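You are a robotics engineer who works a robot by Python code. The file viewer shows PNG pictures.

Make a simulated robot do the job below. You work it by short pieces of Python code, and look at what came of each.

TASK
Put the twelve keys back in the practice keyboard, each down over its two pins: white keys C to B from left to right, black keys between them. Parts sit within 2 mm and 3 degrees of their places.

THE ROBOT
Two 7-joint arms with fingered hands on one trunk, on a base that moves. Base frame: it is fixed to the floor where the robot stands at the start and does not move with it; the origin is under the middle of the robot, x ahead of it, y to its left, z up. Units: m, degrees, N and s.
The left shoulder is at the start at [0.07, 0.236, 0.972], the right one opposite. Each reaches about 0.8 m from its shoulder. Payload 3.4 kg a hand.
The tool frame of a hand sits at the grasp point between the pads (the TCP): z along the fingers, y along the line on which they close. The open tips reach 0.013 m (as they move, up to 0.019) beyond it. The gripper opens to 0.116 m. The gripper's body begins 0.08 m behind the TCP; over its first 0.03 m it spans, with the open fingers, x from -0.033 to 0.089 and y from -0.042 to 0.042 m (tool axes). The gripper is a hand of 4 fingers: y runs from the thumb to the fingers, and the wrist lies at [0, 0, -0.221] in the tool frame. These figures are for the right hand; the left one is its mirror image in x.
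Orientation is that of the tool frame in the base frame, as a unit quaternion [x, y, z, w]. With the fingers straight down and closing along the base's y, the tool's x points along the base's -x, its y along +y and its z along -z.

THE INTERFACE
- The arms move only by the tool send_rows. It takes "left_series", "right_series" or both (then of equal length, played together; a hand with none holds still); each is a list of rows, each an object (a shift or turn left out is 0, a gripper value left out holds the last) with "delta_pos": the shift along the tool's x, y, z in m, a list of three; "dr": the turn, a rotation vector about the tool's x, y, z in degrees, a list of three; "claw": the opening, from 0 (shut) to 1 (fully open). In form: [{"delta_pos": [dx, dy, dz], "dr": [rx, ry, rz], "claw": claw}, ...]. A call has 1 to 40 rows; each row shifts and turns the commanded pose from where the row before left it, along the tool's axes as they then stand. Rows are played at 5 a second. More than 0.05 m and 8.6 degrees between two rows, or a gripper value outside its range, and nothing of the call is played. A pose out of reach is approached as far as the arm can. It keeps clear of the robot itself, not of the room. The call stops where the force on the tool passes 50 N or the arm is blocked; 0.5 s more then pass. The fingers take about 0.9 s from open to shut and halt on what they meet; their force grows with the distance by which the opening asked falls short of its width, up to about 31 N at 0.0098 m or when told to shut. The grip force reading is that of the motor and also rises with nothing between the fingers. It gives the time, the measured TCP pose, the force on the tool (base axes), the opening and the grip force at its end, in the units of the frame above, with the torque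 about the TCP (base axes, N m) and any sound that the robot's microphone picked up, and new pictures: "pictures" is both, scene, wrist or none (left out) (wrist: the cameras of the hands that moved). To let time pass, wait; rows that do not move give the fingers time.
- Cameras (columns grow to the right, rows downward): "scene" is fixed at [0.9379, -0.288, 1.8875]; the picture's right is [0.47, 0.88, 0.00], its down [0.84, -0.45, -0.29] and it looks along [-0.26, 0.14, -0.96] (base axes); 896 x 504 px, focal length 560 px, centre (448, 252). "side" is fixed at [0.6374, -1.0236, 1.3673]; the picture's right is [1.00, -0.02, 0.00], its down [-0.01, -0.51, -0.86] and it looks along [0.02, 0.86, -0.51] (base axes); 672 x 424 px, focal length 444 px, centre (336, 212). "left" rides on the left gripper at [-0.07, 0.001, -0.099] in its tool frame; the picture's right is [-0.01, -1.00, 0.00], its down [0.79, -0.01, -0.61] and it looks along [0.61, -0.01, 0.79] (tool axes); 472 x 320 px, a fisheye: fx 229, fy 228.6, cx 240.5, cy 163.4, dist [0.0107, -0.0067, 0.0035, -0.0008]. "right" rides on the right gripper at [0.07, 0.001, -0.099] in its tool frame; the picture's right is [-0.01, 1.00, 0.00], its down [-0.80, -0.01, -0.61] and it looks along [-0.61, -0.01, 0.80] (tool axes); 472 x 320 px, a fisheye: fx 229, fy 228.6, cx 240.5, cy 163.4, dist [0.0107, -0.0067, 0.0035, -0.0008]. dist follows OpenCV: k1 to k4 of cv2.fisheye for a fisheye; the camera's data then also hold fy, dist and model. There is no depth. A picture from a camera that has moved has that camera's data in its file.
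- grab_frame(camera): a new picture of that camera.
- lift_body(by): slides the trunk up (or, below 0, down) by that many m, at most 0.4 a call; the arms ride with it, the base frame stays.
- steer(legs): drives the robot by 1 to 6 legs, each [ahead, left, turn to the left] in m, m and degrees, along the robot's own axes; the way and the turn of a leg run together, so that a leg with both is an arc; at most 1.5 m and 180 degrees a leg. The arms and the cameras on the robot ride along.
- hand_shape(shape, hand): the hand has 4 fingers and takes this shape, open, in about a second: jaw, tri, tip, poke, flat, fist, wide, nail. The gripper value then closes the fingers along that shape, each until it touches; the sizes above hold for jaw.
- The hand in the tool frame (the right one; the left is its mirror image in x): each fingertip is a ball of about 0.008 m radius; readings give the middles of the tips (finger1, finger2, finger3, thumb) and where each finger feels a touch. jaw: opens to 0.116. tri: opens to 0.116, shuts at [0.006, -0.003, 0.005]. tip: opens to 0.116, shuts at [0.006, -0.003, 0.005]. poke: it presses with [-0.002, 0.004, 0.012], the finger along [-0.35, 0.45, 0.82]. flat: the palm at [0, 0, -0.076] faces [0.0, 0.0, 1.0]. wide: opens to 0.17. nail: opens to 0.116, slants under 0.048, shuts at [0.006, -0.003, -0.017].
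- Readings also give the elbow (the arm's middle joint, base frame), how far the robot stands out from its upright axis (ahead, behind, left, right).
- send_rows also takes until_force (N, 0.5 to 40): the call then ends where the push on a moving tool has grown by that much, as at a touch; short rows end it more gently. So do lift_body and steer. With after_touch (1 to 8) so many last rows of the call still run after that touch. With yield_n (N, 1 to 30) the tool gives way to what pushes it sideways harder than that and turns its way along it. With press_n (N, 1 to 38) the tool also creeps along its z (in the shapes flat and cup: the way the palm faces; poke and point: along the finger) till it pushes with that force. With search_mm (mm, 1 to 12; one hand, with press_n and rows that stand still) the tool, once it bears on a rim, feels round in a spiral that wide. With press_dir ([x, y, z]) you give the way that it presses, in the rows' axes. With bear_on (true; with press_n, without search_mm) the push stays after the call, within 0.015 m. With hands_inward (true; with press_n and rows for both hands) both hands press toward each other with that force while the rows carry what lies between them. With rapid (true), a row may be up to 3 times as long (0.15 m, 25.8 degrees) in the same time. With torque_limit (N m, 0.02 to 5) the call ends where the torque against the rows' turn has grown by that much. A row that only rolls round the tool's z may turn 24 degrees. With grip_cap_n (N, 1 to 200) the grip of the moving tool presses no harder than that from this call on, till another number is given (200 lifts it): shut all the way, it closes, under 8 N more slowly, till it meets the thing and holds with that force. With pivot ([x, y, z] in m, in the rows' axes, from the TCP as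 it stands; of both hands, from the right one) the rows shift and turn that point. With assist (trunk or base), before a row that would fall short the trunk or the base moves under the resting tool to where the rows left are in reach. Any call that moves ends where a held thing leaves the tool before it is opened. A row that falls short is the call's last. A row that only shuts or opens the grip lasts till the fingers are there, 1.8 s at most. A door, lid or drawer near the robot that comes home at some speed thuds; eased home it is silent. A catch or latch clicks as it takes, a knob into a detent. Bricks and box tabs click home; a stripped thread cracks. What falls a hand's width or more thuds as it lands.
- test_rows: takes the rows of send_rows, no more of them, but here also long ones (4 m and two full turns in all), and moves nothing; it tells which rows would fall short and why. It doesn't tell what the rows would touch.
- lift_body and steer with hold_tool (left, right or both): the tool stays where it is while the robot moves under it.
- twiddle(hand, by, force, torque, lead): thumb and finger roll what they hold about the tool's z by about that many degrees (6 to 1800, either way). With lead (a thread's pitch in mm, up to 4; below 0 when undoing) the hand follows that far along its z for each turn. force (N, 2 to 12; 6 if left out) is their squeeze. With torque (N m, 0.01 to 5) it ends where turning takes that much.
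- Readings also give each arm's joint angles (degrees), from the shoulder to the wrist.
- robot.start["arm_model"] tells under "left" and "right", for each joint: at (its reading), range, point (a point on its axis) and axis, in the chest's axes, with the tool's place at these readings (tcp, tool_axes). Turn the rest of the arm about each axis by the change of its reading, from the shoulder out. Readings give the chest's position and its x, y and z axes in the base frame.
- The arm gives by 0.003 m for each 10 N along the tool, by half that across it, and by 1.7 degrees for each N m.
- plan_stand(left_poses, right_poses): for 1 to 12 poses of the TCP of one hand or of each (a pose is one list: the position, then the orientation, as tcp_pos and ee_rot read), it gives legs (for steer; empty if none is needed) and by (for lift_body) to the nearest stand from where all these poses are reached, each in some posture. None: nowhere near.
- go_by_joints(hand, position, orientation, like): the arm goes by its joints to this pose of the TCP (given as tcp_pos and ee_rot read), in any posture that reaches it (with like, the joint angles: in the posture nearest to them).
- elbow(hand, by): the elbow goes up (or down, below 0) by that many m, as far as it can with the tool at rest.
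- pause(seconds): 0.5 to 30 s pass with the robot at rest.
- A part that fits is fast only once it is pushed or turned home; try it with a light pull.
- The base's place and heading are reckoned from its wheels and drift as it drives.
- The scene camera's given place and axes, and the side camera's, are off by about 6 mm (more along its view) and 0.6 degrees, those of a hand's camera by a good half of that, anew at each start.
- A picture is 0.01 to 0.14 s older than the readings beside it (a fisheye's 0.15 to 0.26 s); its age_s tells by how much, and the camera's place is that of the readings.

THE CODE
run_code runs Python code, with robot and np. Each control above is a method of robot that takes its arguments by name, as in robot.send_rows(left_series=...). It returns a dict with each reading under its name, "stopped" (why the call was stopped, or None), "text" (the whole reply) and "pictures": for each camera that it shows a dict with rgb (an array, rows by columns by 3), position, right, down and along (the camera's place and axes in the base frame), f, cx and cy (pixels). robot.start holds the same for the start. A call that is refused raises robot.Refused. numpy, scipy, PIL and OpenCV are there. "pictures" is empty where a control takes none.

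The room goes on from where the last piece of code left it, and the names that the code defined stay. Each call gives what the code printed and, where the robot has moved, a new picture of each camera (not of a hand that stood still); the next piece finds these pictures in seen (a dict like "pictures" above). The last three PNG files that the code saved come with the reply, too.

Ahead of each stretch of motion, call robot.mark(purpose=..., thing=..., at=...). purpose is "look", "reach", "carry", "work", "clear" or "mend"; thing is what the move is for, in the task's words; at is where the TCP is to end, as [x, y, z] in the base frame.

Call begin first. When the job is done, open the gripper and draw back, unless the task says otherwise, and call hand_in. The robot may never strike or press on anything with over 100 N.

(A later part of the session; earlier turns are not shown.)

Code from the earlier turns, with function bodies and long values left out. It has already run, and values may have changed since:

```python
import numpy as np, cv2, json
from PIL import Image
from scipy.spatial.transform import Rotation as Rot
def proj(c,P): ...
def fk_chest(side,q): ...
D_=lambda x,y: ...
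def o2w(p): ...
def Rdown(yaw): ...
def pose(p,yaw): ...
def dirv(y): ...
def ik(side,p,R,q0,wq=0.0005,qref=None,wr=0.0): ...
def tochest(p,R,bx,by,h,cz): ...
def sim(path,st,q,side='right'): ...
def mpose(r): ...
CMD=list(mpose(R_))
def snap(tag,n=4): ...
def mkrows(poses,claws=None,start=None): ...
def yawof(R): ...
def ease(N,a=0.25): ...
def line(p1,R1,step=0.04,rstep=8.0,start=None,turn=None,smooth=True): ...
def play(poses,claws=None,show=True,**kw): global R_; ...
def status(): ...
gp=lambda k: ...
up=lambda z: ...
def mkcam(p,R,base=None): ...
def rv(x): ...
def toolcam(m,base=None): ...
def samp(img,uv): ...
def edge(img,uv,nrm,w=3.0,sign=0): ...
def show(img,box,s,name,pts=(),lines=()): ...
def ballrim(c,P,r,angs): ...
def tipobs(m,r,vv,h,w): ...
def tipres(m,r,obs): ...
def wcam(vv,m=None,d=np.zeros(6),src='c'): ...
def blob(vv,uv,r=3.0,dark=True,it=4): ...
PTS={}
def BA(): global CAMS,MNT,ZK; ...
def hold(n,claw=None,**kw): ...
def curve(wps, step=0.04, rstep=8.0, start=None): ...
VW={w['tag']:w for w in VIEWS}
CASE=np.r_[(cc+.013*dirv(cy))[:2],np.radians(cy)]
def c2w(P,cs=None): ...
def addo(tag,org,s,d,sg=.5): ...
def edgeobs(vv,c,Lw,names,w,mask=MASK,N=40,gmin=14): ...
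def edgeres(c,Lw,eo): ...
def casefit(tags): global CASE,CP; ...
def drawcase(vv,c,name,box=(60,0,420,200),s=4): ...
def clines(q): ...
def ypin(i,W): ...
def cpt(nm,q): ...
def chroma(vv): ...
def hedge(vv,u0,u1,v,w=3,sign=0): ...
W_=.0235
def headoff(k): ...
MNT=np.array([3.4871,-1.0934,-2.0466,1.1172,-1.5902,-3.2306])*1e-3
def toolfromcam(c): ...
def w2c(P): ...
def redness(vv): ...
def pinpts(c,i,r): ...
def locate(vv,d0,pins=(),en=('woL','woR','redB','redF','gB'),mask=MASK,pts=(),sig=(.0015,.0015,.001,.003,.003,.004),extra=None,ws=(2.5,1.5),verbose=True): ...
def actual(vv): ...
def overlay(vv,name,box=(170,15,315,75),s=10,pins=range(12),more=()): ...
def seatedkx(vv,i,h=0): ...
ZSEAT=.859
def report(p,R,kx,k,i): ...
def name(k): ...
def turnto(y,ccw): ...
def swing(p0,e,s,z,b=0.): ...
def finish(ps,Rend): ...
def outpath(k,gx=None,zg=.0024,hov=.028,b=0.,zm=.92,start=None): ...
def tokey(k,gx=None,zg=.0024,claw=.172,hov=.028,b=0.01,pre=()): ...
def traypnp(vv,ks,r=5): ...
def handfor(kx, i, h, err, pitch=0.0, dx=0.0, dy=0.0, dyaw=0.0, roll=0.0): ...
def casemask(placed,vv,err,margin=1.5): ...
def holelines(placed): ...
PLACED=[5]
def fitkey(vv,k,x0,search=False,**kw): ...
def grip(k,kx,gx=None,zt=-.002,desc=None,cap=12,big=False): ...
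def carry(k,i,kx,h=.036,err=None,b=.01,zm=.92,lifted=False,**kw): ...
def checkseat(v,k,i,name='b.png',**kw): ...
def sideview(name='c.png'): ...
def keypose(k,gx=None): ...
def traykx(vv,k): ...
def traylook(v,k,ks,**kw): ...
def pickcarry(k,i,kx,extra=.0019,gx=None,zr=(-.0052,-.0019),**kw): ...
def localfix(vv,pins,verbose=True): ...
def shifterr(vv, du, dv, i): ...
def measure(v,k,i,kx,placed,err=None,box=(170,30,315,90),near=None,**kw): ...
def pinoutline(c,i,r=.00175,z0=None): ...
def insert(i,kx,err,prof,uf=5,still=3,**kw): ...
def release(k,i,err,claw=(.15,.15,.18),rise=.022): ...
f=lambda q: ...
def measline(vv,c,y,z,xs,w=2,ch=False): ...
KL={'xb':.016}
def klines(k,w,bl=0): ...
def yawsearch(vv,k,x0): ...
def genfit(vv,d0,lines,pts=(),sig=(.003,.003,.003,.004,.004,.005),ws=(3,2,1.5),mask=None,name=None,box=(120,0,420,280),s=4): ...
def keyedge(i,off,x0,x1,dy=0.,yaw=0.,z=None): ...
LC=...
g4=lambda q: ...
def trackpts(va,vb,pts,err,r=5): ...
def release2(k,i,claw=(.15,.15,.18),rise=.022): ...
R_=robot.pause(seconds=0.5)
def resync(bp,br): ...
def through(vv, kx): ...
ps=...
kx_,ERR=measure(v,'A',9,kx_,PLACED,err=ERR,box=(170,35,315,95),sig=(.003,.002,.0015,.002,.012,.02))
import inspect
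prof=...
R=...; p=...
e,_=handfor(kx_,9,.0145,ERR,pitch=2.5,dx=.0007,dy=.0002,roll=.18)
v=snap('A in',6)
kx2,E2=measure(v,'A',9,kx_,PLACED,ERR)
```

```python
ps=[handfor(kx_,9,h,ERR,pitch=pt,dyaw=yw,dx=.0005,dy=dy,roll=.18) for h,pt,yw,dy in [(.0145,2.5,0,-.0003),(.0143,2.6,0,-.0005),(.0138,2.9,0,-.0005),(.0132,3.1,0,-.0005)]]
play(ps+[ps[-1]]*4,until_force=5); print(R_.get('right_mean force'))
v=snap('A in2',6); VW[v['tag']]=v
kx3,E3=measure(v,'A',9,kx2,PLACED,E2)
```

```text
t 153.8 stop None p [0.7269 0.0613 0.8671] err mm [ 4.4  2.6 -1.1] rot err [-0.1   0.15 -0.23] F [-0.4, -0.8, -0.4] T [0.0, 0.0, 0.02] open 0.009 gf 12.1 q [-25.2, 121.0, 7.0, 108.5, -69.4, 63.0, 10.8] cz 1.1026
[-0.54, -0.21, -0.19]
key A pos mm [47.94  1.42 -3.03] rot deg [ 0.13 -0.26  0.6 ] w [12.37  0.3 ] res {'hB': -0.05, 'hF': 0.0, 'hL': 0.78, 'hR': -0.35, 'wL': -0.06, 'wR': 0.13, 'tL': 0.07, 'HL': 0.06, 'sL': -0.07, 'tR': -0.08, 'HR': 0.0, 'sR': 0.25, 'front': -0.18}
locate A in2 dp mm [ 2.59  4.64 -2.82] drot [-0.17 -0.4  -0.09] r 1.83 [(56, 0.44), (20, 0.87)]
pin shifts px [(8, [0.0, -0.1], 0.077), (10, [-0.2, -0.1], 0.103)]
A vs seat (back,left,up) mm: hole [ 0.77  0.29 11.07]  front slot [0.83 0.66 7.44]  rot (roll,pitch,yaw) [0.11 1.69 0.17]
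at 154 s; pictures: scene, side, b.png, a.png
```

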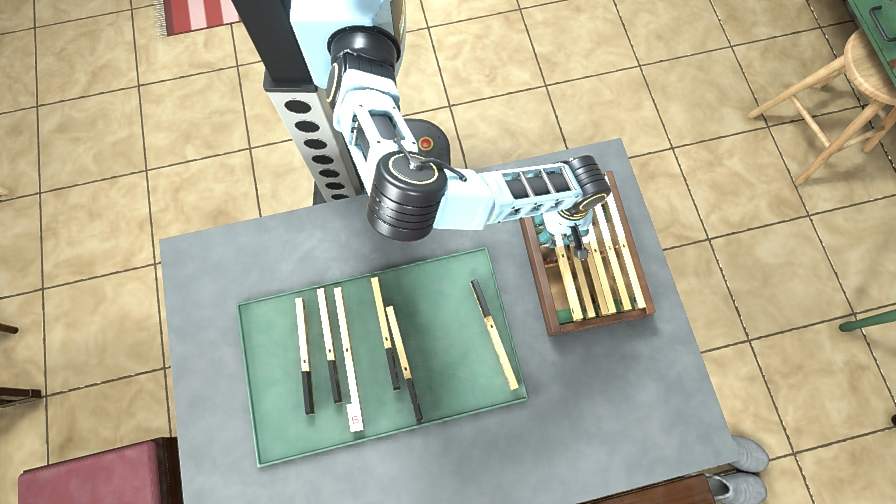

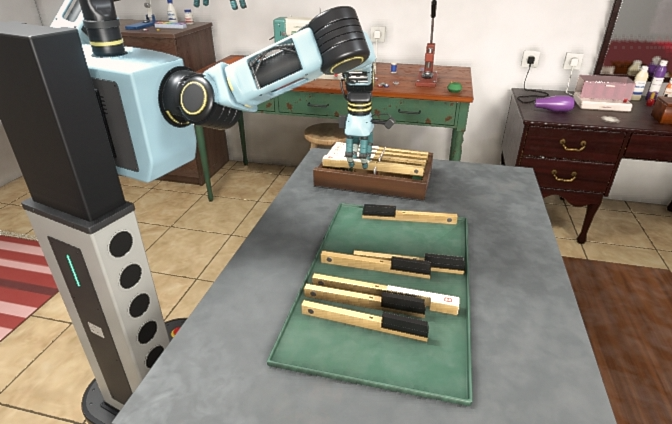

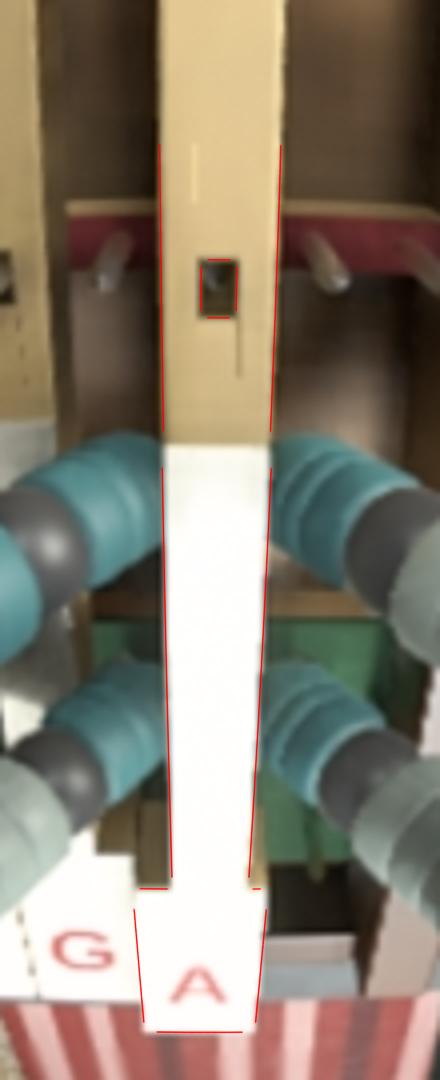

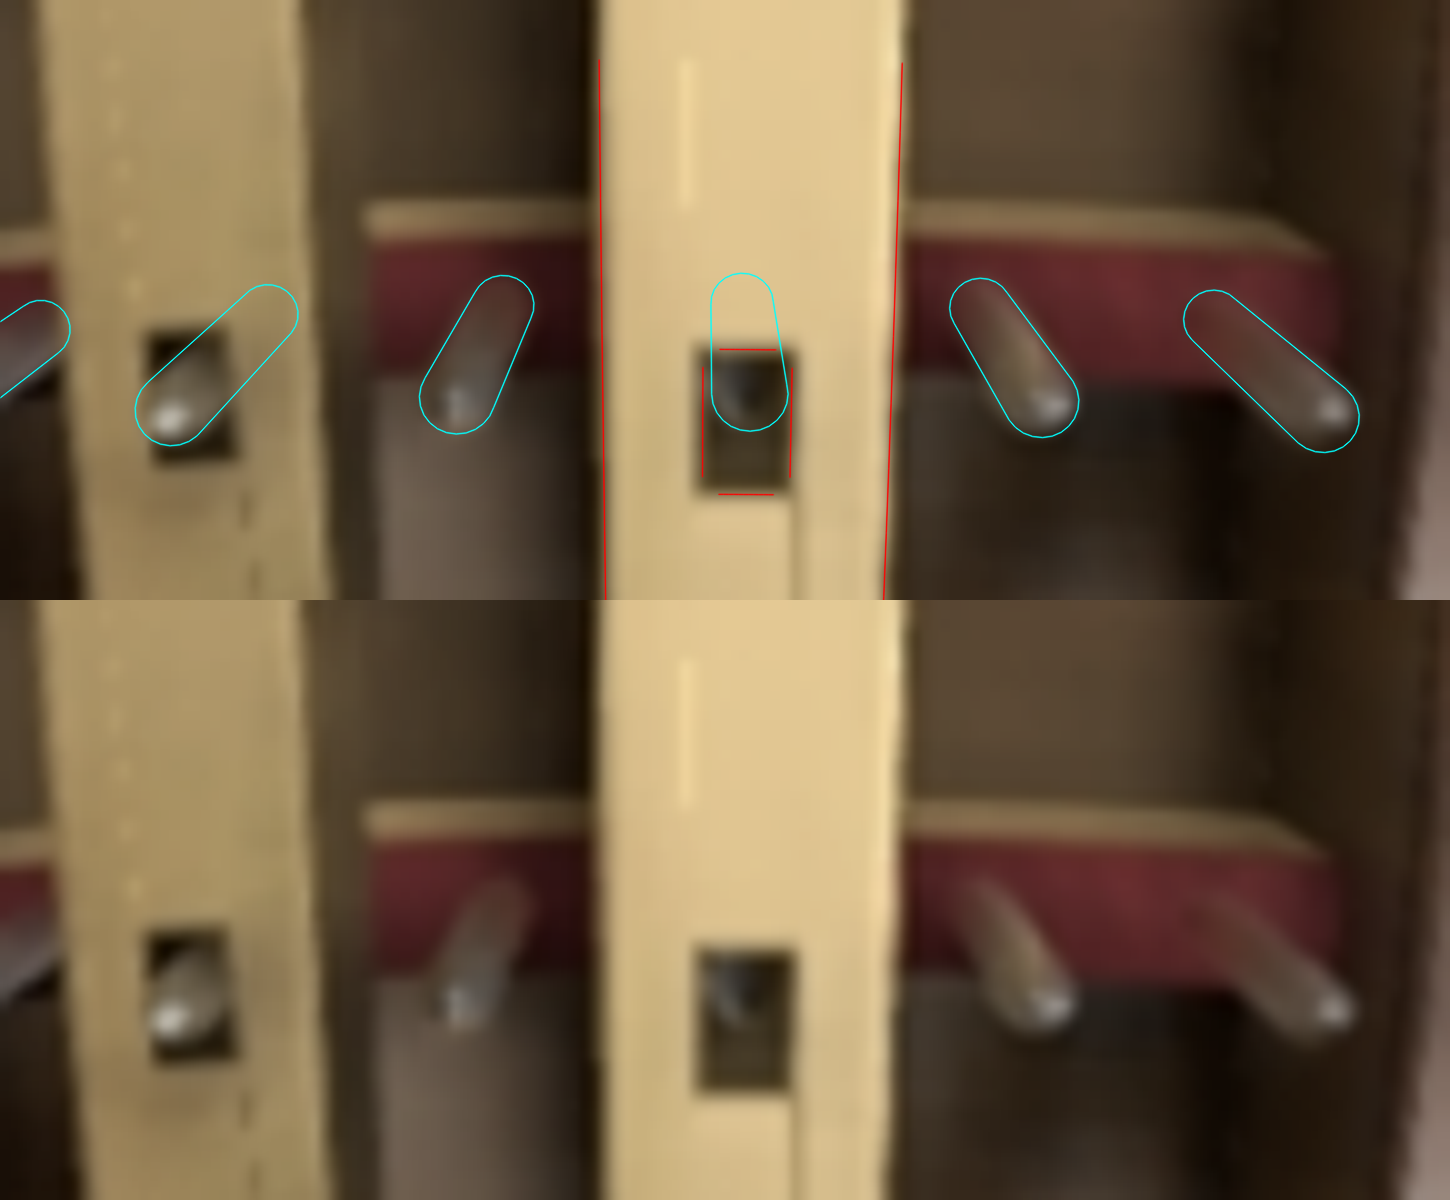

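```python
v,E4=release('A',9,E3,claw=(.14,.14,.18))
checkseat(v,'A',9)
sideview()
```

```text
t 156.4 stop None p [0.7263 0.061  0.8898] err mm [ 3.8  2.3 -0.4] rot err [-0.17 -0.32 -0.22] F [0.0, -0.3, -0.5] T [0.0, 0.0, 0.02] open 0.0209 gf 0.0 q [-21.6, 120.4, 7.1, 108.1, -67.1, 66.4, 9.2] cz 1.1026
[] None
locate A rel dp mm [ 1.9   5.45 -2.67] drot [-0.11 -0.59 -0.05] r 1.79 [(55, 0.26), (15, 0.97)]
pin shifts px [(8, [0.1, -0.9], 0.071), (10, [-0.6, -0.3], 0.09)]
Traceback (most recent call last):
  File "code42", line 18, in fitkey
    return _fitkey(vv,k,x0,**kw)
  File "code38", line 19, in fitkey
    x=least_squares(lambda x:np.r_[edgeres(ct,LW(x),eo)/.6,(x[:6]-x0)/sig,(x[6]-w0)/.0005,(x[7]-.0004)/.0002],x,loss='soft_l1',x_scale=.001).x
      ~~~~~~~~~~~~~^^^^^^^^^^^^^^^^^^^^^^^^^^^^^^^^^^^^^^^^^^^^^^^^^^^^^^^^^^^^^^^^^^^^^^^^^^^^^^^^^^^^^^^^^^^^^^^^^^^^^^^^^^^^^^^^^^^^^^^^^
  File "code38", line 19, in <lambda>
    x=least_squares(lambda x:np.r_[edgeres(ct,LW(x),eo)/.6,(x[:6]-x0)/sig,(x[6]-w0)/.0005,(x[7]-.0004)/.0002],x,loss='soft_l1',x_scale=.001).x
                                   ~~~~~~~^^^^^^^^^^^^^
  File "code20", line 53, in edgeres
    return np.concatenate([((proj(c,Lw[k][0]+(Lw[k][1]-Lw[k][0])*s)-e)*nr).sum(1) for k,s,e,nr in eo]) if eo else np.zeros(0)
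                                    ~~^^^
KeyError: 'sR'
at 156 s; pictures: scene, right, side
```

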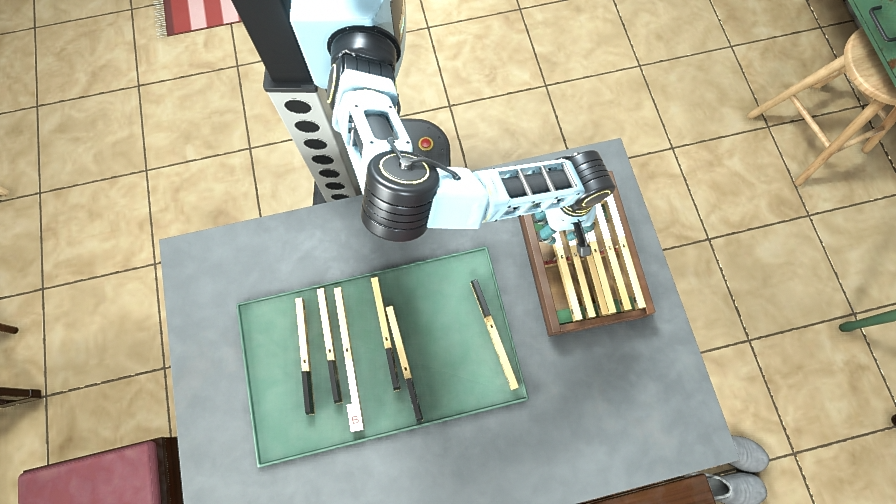

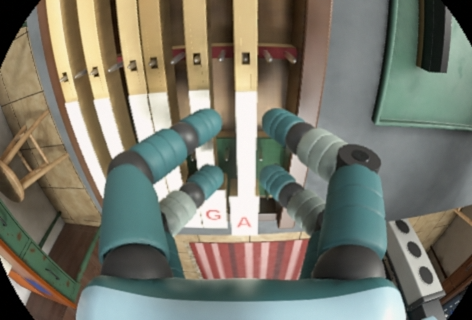

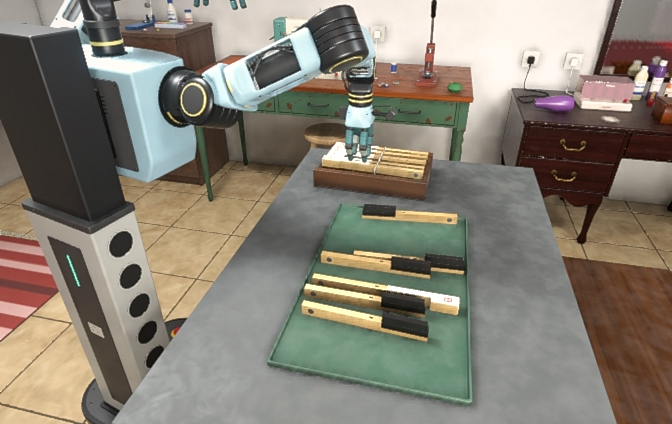

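```python
v=VW['A rel']
x0=seatedkx(v,9); x0[4]+=0
try:
    kx=fitkey(v,'A',x0,sig=(.003,.002,.006,.01,.08,.02),name='b.png',search=True,skip=('sR',)); report(*actual(v),kx,'A',9)
except Exception as e: print('err',e)
sideview()
```

```text
key A pos mm [49.56  2.44 19.89] rot deg [-0.16  3.91 -0.64] w [11.92  0.9 ] res {'hB': -0.13, 'hF': 0.08, 'hL': 0.23, 'hR': -0.16, 'wL': -0.11, 'wR': 0.16, 'tL': 0.12, 'HL': -0.49, 'sL': -0.67, 'tR': -0.1, 'HR': 0.29, 'front': 0.2}
A vs seat (back,left,up) mm: hole [ 2.72 -0.26  9.24]  front slot [ 3.09 -2.62 -0.41]  rot (roll,pitch,yaw) [-0.07  4.5  -1.1 ]
at 156 s; pictures: b.png, c.png
```

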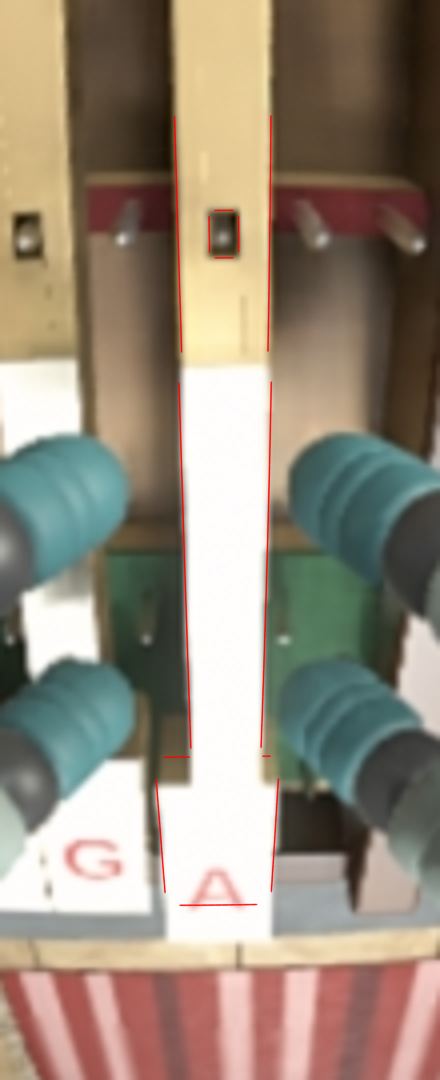

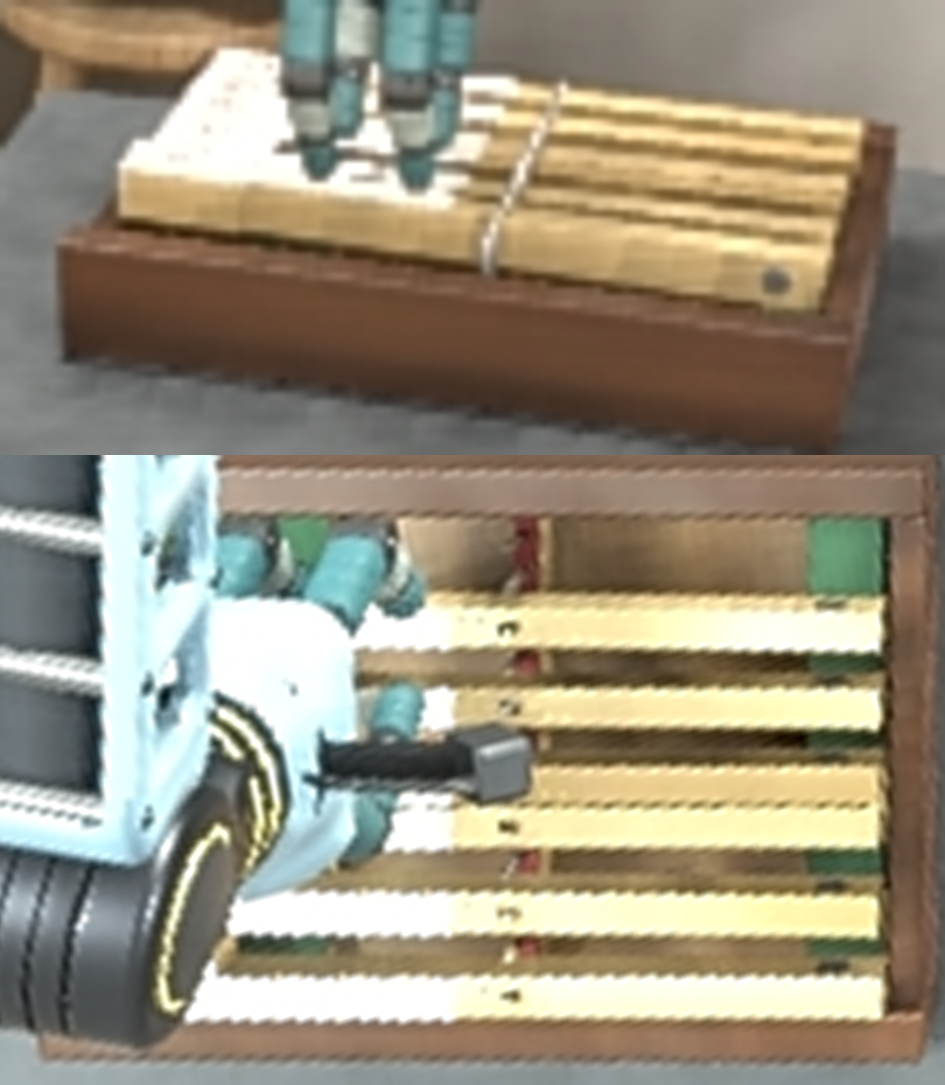

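```python
p,R=actual(v)
x0=np.r_[R.T@(c2w([0,ypin(9,W_),ZSEAT+.0045])-p),Rot.from_matrix(R.T@Rdown(np.degrees(CASE[2])+.9)@rv(np.radians([0,-2,0]))).as_rotvec()]
kxA=fitkey(v,'A',x0,sig=(.003,.002,.003,.002,.03,.02),name='b.png',pre=False,skip=('sR',)); report(*actual(v),kxA,'A',9)
kxG=fitkey(v,'G',seatedkx(v,7),sig=(.003,.002,.003,.002,.03,.02),name=None,pre=False,skip=('tL','tR','HL','sL')); report(*actual(v),kxG,'G',7)
show(v['rgb'],(180,120,320,250),9,'a.png',lines=v['klines'])
```

```text
key A pos mm [48.86  2.5  23.44] rot deg [-0.08 -1.8  -0.59] w [12.37  0.3 ] res {'hB': -0.06, 'hF': 0.06, 'hL': 0.31, 'hR': -0.29, 'wL': 0.01, 'wR': 0.09, 'tL': -0.01, 'HL': -0.02, 'sL': 0.0, 'tR': -0.07, 'HR': 0.02, 'front': 0.01}
A vs seat (back,left,up) mm: hole [-0.05 -0.32  5.62]  front slot [-0.04 -2.58  8.21]  rot (roll,pitch,yaw) [-0.02 -1.21 -1.05]
key G pos mm [ 48.63 -24.58  27.45] rot deg [-0.07  0.04  0.55] w [12.33  0.38] res {'hB': 0.14, 'hF': -0.24, 'hL': 0.17, 'hR': -0.19, 'wL': 0.01, 'wR': -0.0, 'HR': 0.49, 'sR': -0.02, 'front': 0.02}
G vs seat (back,left,up) mm: hole [ 0.22 -0.09  1.63]  front slot [0.22 0.09 0.28]  rot (roll,pitch,yaw) [0.   0.63 0.08]
at 156 s; pictures: b.png, a.png
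```

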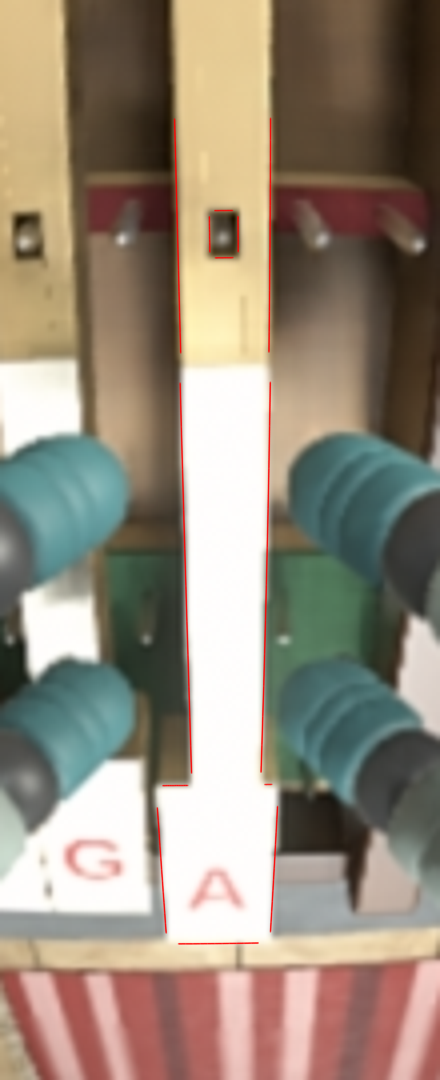

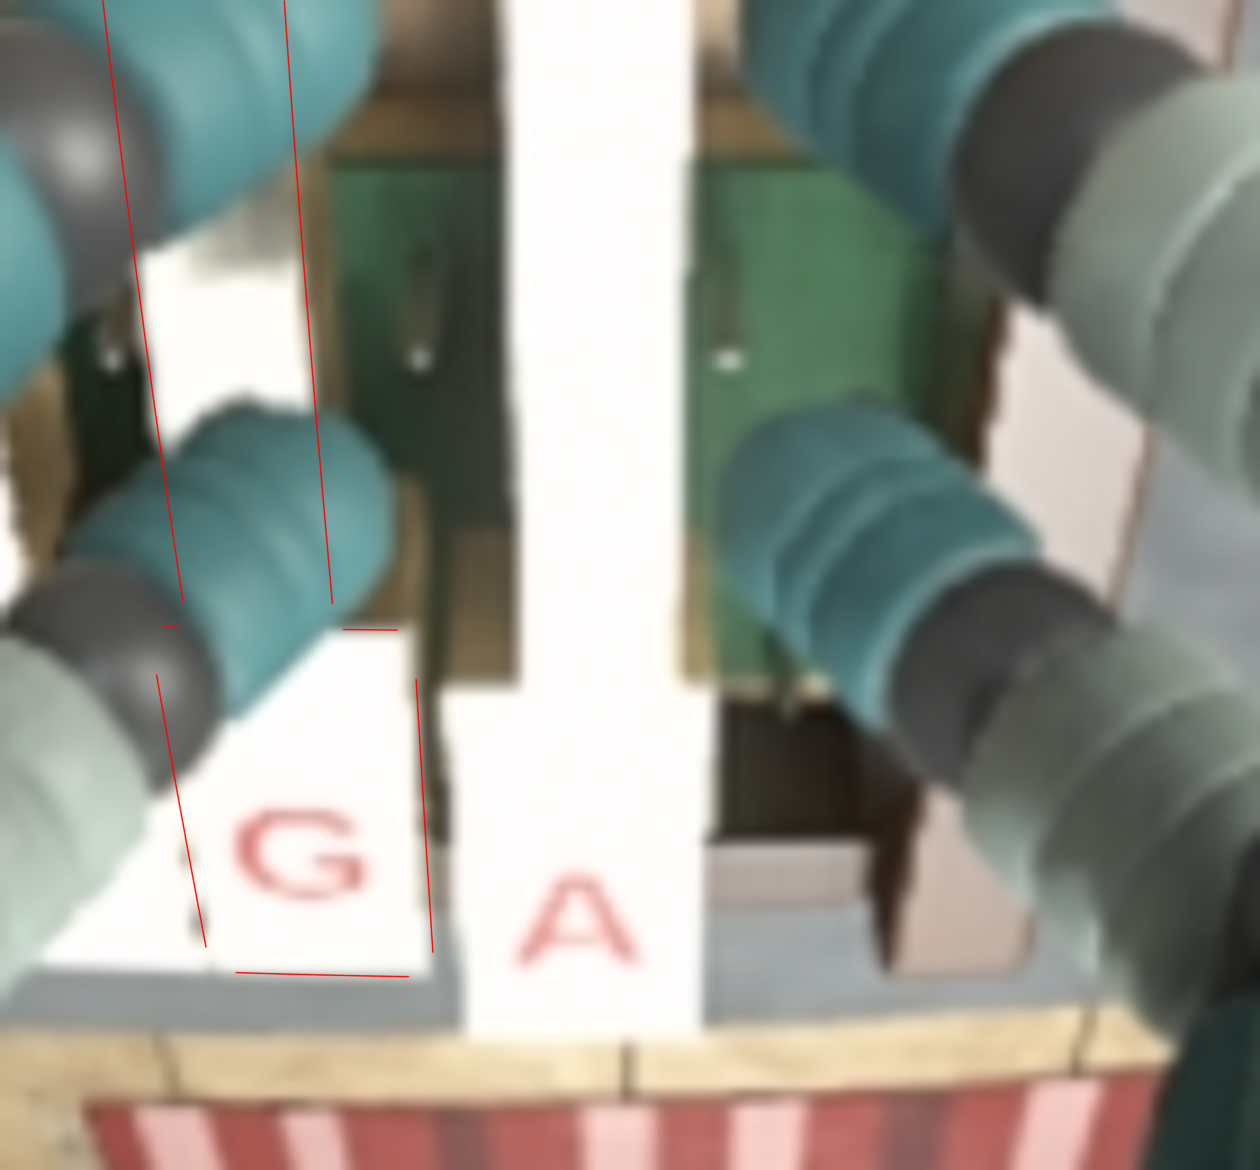

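```python
p0,R0=CMD[0].copy(),CMD[1].copy()
left=-R0[:,1].copy(); left[2]=0
prof=[(.002,0,.3),(.006,-.0003,1),(.010,-.0005,1.7),(.0123,-.0003,2),(.0126,.0005,2),(.0126,.0013,2),(.0126,.002,2),(.0126,.0026,2),(.0126,.0032,2),(.0126,.0036,2)]
ps=[(p0-up(z)+left*y,R0@rv(np.radians([r,0,0]))) for z,y,r in prof]
robot.mark(purpose='mend',thing=name('A'),at=[float(x) for x in ps[-1][0]])
play(ps+[ps[-1]]*4,until_force=5); print(R_.get('right_mean force'),R_.get('right_touch'))
v=snap('A nudge',6); VW[v['tag']]=v
E4=locate(v,E3,pins=[j for j in range(12) if j not in PLACED],mask=casemask(PLACED,v,E3),ws=(3,2,1.5))
show(v['rgb'],(150,20,330,260),5,'a.png')
```

```text
t 159.4 stop None p [0.7268 0.0652 0.8759] err mm [ 3.3  3.  -1.7] rot err [-0.16 -0.13 -0.23] F [-0.7, 0.1, -0.2] T [0.01, -0.02, 0.01] open 0.0209 gf 0.1 q [-22.3, 119.3, 6.3, 108.9, -69.1, 63.2, 9.9] cz 1.1026
[0.08, 0.14, 0.04] None
locate A nudge dp mm [ 1.7   5.07 -2.85] drot [-0.14 -0.45 -0.03] r 1.89 [(51, 0.31), (19, 1.18)]
at 159 s; pictures: scene, right, side, a.png
```

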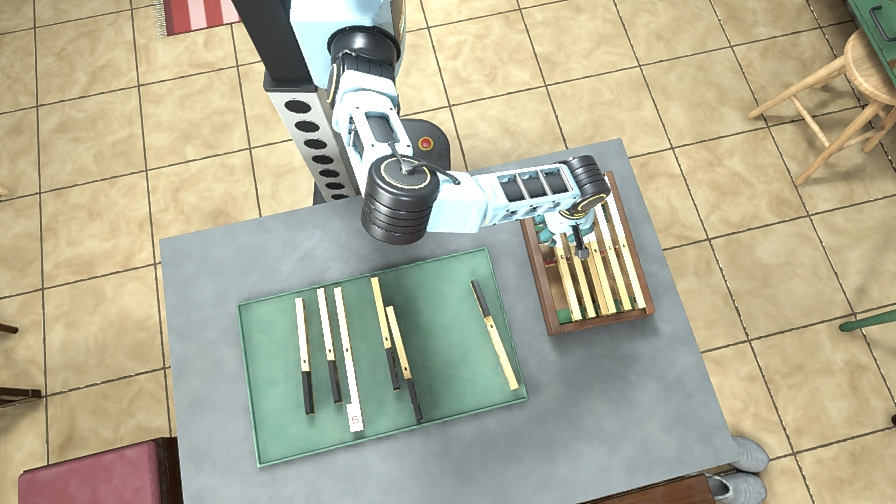

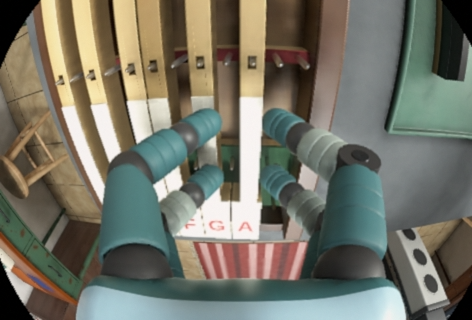

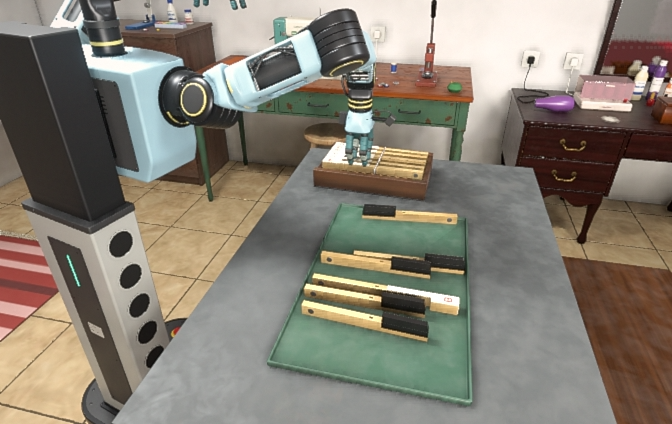

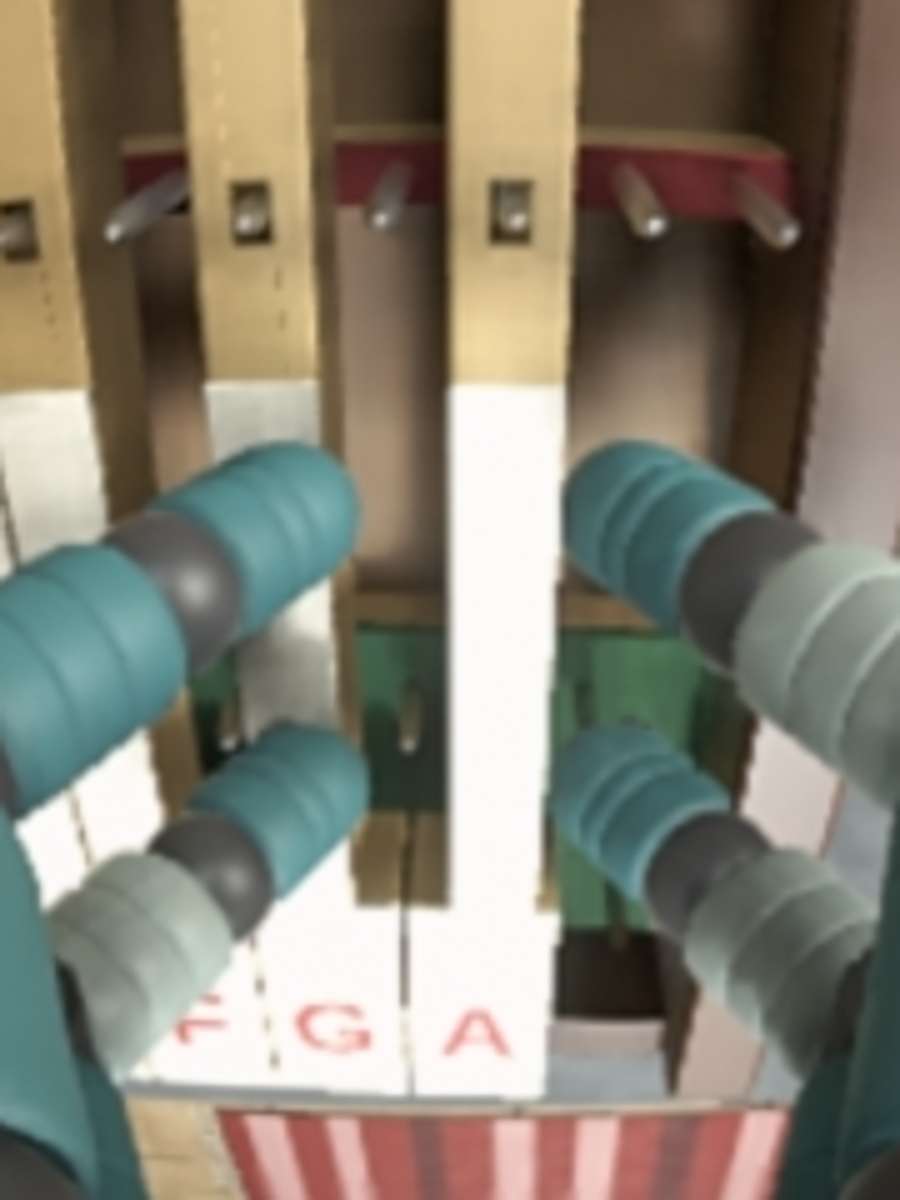

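```python
kxA=fitkey(v,'A',seatedkx(v,9),sig=(.003,.002,.003,.002,.03,.02),name='b.png',pre=False,skip=('sR',)); report(*actual(v),kxA,'A',9)
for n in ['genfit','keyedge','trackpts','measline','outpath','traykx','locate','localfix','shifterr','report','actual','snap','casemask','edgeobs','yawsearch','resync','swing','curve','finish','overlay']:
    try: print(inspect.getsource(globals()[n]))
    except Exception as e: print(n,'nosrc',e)
print(LC)
```

```text
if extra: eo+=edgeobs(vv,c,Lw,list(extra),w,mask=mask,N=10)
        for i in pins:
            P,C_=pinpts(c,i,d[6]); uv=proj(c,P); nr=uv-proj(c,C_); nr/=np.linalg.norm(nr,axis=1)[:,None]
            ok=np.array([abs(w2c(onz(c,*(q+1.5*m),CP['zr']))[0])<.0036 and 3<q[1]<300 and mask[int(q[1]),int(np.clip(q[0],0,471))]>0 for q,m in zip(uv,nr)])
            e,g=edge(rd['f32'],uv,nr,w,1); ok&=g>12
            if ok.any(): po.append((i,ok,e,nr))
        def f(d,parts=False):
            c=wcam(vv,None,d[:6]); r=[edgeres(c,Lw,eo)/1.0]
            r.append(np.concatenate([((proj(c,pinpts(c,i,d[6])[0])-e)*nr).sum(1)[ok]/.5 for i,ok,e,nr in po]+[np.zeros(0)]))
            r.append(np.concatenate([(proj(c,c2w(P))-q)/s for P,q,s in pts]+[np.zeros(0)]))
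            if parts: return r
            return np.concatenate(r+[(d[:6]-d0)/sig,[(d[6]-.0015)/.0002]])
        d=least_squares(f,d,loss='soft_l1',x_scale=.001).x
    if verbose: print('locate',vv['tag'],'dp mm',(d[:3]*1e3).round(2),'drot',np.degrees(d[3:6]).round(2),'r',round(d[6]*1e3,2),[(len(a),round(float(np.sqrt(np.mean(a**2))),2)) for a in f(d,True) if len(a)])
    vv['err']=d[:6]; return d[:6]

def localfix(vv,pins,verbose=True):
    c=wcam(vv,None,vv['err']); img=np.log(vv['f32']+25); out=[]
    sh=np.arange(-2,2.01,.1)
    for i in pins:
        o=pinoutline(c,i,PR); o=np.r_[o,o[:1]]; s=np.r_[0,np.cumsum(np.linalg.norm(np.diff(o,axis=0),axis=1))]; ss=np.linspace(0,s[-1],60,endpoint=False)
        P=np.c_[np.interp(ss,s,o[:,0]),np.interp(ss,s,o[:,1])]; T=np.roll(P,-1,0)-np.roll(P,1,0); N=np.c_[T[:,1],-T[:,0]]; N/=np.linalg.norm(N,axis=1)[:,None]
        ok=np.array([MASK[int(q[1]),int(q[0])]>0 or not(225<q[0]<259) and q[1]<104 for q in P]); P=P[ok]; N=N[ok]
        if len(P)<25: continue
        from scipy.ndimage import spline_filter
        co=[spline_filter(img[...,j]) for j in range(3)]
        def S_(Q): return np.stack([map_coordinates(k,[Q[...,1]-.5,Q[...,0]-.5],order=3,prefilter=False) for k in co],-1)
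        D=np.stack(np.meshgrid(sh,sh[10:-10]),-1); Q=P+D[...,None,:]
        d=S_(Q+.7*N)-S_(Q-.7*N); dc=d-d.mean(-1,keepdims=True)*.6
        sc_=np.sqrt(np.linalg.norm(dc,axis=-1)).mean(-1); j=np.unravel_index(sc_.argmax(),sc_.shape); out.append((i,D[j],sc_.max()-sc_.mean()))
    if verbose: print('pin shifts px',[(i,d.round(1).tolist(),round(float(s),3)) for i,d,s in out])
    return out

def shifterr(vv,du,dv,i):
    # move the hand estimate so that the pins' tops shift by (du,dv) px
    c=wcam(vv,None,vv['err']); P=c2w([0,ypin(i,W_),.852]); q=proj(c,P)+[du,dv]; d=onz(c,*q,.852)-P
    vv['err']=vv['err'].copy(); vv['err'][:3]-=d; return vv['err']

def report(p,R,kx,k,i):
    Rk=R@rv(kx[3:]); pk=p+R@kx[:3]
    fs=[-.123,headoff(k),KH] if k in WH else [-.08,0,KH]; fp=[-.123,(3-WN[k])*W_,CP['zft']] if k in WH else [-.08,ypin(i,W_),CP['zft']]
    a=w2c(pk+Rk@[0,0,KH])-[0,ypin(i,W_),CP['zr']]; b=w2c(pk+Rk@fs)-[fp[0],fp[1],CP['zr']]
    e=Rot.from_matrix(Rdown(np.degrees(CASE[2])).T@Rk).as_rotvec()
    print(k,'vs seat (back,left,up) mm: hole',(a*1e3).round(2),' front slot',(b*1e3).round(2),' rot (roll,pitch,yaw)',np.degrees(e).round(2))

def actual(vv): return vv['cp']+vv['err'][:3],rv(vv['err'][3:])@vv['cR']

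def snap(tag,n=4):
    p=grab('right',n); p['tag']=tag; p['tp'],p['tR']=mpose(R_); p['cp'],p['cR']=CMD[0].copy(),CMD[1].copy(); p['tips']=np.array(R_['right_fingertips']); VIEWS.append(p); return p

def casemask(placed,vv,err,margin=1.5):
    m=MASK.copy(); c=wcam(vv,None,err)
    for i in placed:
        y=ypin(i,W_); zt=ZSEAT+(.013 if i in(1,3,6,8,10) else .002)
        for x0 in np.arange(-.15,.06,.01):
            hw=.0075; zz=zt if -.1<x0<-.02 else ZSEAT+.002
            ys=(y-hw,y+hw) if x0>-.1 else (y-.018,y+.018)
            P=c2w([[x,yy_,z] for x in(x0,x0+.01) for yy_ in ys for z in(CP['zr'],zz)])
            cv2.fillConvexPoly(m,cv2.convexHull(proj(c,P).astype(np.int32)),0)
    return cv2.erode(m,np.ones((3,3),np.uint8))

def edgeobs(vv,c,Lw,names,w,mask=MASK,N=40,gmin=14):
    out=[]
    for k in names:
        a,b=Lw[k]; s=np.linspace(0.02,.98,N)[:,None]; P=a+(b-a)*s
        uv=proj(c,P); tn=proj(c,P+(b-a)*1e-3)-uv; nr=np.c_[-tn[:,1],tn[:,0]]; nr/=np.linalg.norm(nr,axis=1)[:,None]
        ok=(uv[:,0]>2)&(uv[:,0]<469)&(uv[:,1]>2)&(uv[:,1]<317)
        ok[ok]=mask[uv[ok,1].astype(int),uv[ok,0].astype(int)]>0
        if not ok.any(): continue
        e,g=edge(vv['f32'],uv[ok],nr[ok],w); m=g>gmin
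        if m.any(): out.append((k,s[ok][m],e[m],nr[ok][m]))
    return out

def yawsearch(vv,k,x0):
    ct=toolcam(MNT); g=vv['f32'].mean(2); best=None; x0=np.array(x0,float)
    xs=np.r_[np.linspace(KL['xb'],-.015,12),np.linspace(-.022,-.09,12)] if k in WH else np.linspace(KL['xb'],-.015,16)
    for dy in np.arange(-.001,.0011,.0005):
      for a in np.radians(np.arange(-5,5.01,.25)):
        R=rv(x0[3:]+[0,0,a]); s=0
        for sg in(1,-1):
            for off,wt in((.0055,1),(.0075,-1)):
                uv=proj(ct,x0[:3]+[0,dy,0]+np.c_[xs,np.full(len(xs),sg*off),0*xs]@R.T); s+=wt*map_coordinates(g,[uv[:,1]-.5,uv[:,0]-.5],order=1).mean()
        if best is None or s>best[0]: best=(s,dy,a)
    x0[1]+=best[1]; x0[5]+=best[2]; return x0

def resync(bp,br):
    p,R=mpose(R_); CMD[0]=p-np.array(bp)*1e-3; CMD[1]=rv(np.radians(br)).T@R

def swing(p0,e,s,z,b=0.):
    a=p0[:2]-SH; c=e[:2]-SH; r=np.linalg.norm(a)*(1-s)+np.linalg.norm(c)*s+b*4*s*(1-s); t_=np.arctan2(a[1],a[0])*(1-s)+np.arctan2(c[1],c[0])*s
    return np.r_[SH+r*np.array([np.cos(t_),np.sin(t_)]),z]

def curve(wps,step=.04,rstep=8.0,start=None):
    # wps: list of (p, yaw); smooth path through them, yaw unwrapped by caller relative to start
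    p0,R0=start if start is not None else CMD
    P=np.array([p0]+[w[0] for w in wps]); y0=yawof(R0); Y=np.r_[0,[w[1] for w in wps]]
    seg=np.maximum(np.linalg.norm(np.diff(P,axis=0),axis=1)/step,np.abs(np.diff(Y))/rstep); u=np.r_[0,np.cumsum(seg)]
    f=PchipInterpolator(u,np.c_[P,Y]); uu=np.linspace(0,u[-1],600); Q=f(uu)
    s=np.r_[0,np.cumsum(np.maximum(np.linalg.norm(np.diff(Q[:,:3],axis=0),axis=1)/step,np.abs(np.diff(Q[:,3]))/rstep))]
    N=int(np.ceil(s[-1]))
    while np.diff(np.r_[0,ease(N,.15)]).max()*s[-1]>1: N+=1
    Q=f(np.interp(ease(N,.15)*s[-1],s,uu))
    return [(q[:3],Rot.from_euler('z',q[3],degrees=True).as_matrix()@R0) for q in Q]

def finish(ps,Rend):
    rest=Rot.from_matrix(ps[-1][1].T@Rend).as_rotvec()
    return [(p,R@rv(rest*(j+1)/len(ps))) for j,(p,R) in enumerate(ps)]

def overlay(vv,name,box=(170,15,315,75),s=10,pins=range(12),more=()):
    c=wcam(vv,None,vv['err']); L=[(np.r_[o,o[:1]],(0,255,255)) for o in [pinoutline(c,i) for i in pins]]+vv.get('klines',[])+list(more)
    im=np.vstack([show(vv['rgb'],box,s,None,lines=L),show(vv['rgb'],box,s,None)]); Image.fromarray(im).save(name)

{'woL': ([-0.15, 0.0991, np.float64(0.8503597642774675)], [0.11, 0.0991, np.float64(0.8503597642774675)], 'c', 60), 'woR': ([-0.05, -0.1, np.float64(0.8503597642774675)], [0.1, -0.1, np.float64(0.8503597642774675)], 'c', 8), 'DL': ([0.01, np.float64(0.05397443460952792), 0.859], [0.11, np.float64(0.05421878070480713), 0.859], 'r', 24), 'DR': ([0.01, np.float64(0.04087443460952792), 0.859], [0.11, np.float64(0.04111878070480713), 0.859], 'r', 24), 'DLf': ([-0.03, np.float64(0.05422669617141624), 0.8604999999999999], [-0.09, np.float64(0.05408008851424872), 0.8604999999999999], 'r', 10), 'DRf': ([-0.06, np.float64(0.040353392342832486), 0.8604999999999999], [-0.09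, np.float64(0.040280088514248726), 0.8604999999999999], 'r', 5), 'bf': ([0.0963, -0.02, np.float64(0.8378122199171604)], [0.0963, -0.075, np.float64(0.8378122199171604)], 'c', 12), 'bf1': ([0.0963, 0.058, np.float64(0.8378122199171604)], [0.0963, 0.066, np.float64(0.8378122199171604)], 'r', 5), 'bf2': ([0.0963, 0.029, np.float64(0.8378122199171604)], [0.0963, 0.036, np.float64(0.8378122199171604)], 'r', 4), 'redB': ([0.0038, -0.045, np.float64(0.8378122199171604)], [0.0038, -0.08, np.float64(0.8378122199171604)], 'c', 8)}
at 159 s; pictures: b.png
```

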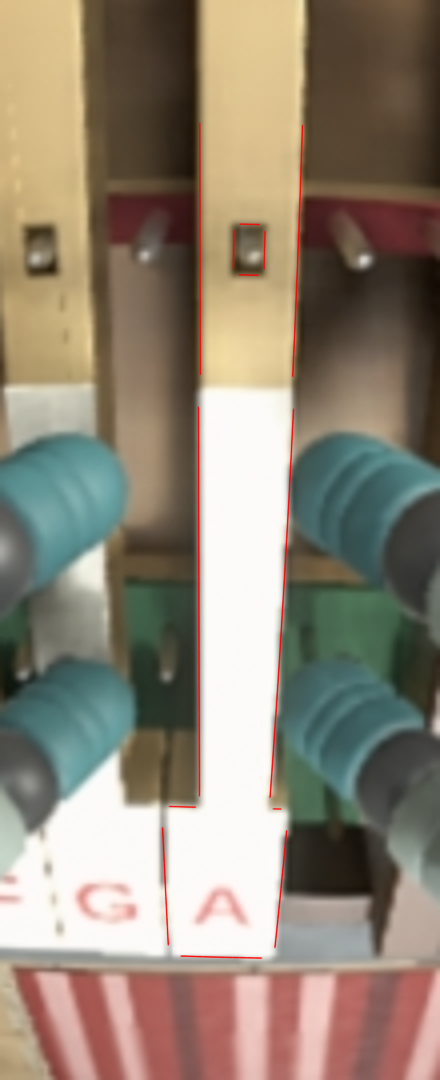

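```python
report(*actual(v),kxA,'A',9)
print(list(VW.keys()))
print({k:np.round(x,4).tolist() for k,x in PTS.items() if k[1:] in('B','b1','b2','b3','b4','b5')})
```

```text
A vs seat (back,left,up) mm: hole [0.96 0.57 3.35]  front slot [0.99 0.18 0.31]  rot (roll,pitch,yaw) [ 0.01  1.42 -0.18]
['start', 'F high', 'F low', 'F low2', 'F grip', 'F way', 'F hover', 'F rel2', 'E tray', 'E grip', 'E hover', 'E rel', 'D tray', 'D grip', 'D hover', 'D rel', 'C tray', 'C grip', 'C hover', 'C rel', 'G tray', 'G grip', 'G hover', 'G rel', 'A tray', 'A grip', 'A hover', 'A in', 'A in2', 'A rel', 'A nudge']
{'hb5': [0.8151, -0.1323, 0.8243], 'eb5': [0.9364, -0.1525, 0.8243], 'hb4': [0.808, -0.311, 0.8243], 'eb4': [0.6895, -0.2788, 0.8243], 'hb3': [0.7402, -0.3198, 0.8243], 'eb3': [0.6201, -0.2866, 0.8243], 'hB': [0.7235, -0.3915, 0.8243], 'eB': [0.6043, -0.359, 0.8243], 'hb2': [0.7087, -0.4239, 0.8244], 'eb2': [0.5907, -0.3899, 0.8243], 'hb1': [0.7039, -0.4737, 0.8243], 'eb1': [0.5874, -0.4348, 0.8243]}
at 159 s; pictures: none, as the robot has not moved
```

```python
for tag in ['A nudge','A rel']:
    vv=VW[tag]; c=wcam(vv,None,vv['err']); xs=np.linspace(-.01,.03,9)
    for i in (7,9):
        y=ypin(i,W_)
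        print(tag,i,'L',((measline(vv,c,y+.00615,ZSEAT+.001,xs)-y)*1e3).round(2),'R',((measline(vv,c,y-.00615,ZSEAT+.001,xs)-y)*1e3).round(2))
    print(' wall out',(measline(vv,c,-.1,.8504,np.linspace(-.03,.04,8),w=3,ch=True)*1e3).round(2))
    print(' wall in ',(measline(vv,c,-.083,.8504,np.linspace(-.03,.04,8),w=3)*1e3).round(2))
a=show(VW['C hover']['rgb'],(100,0,400,280),3,None); b=show(VW['C tray']['rgb'],(100,0,400,280),3,None)
Image.fromarray(np.hstack([a,b])).save('a.png')
print(KL, ypin(11,W_), ypin(10,W_), ypin(9,W_), headoff('B'), headoff('A'))
```

```text
A nudge 7 L [6.21 5.99 6.26 6.15 6.15 6.25 6.2  6.25 6.15] R [-6.26 -6.05 -6.25 -6.25 -6.05 -6.15 -6.15 -6.25 -6.15]
A nudge 9 L [6.56 6.76 6.8  6.79 6.83 6.82 6.82 6.95 6.9 ] R [-5.79 -5.64 -5.65 -5.55 -5.56 -5.71 -5.48 -5.58 -5.54]
 wall out [-100.    -99.93  -99.94  -99.81  -99.75  -99.82  -99.94  -98.24]
 wall in  [-85.03 -84.47 -84.37 -84.74 -84.3  -83.72 -83.71 -84.24]
A rel 7 L [6.39 6.21 6.32 6.21 6.15 6.32 6.21 6.21 6.2 ] R [-6.15 -6.09 -6.26 -6.15 -6.15 -6.1  -6.26 -6.2  -6.2 ]
A rel 9 L [5.92 5.98 5.98 5.99 6.2  6.31 6.26 6.31 6.57] R [-7.18 -6.94 -6.7  -6.64 -6.8  -6.63 -6.31 -6.26 -6.36]
 wall out [-100.14 -100.   -100.    -99.93  -99.87 -100.    -98.66  -98.36]
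 wall in  [-84.77 -84.52 -84.29 -84.7  -84.29 -84.39 -84.61 -84.24]
{'xb': 0.016} -0.07553571428571429 -0.06210714285714286 -0.04867857142857143 -0.005035714285714282 -0.001678571428571432
at 159 s; pictures: a.png
```

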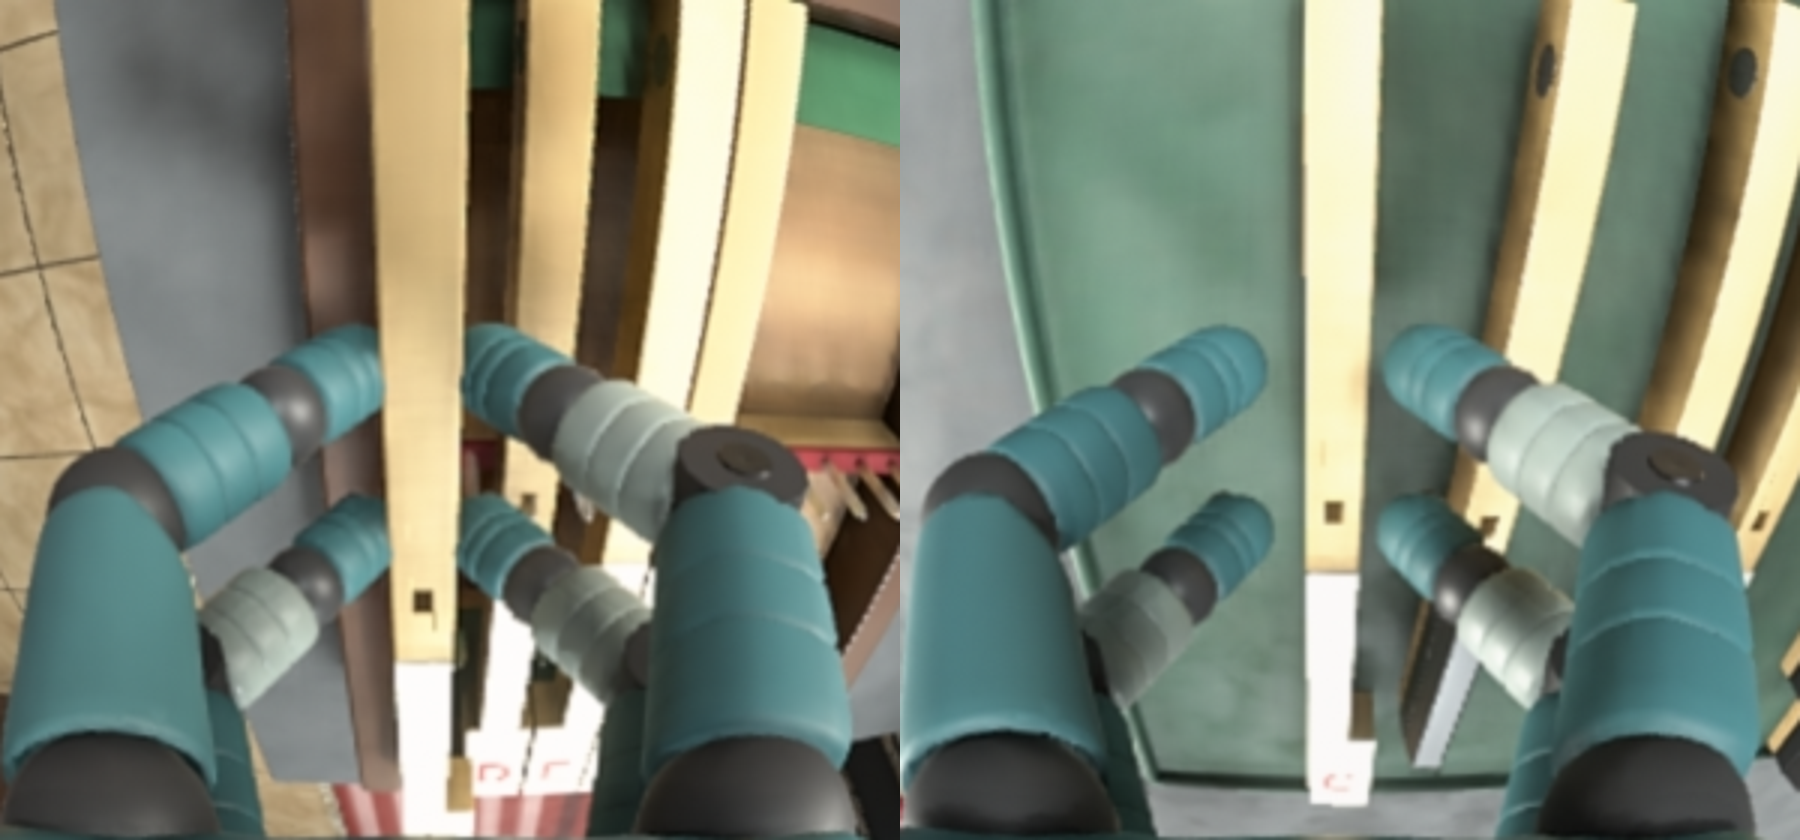

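```python
vv=VW['A nudge']; print(localfix(vv,[6,8,10,11]))
overlay(vv,'a.png',box=(180,35,325,90))
```

```text
pin shifts px [(6, [0.4, -0.2], 0.073), (10, [-0.6, -0.5], 0.12), (11, [-0.5, -0.3], 0.09)]
[(6, array([ 0.4, -0.2]), np.float64(0.07324093103172602)), (10, array([-0.6, -0.5]), np.float64(0.11986660095523283)), (11, array([-0.5, -0.3]), np.float64(0.08977106925017492))]
at 159 s; pictures: a.png
```

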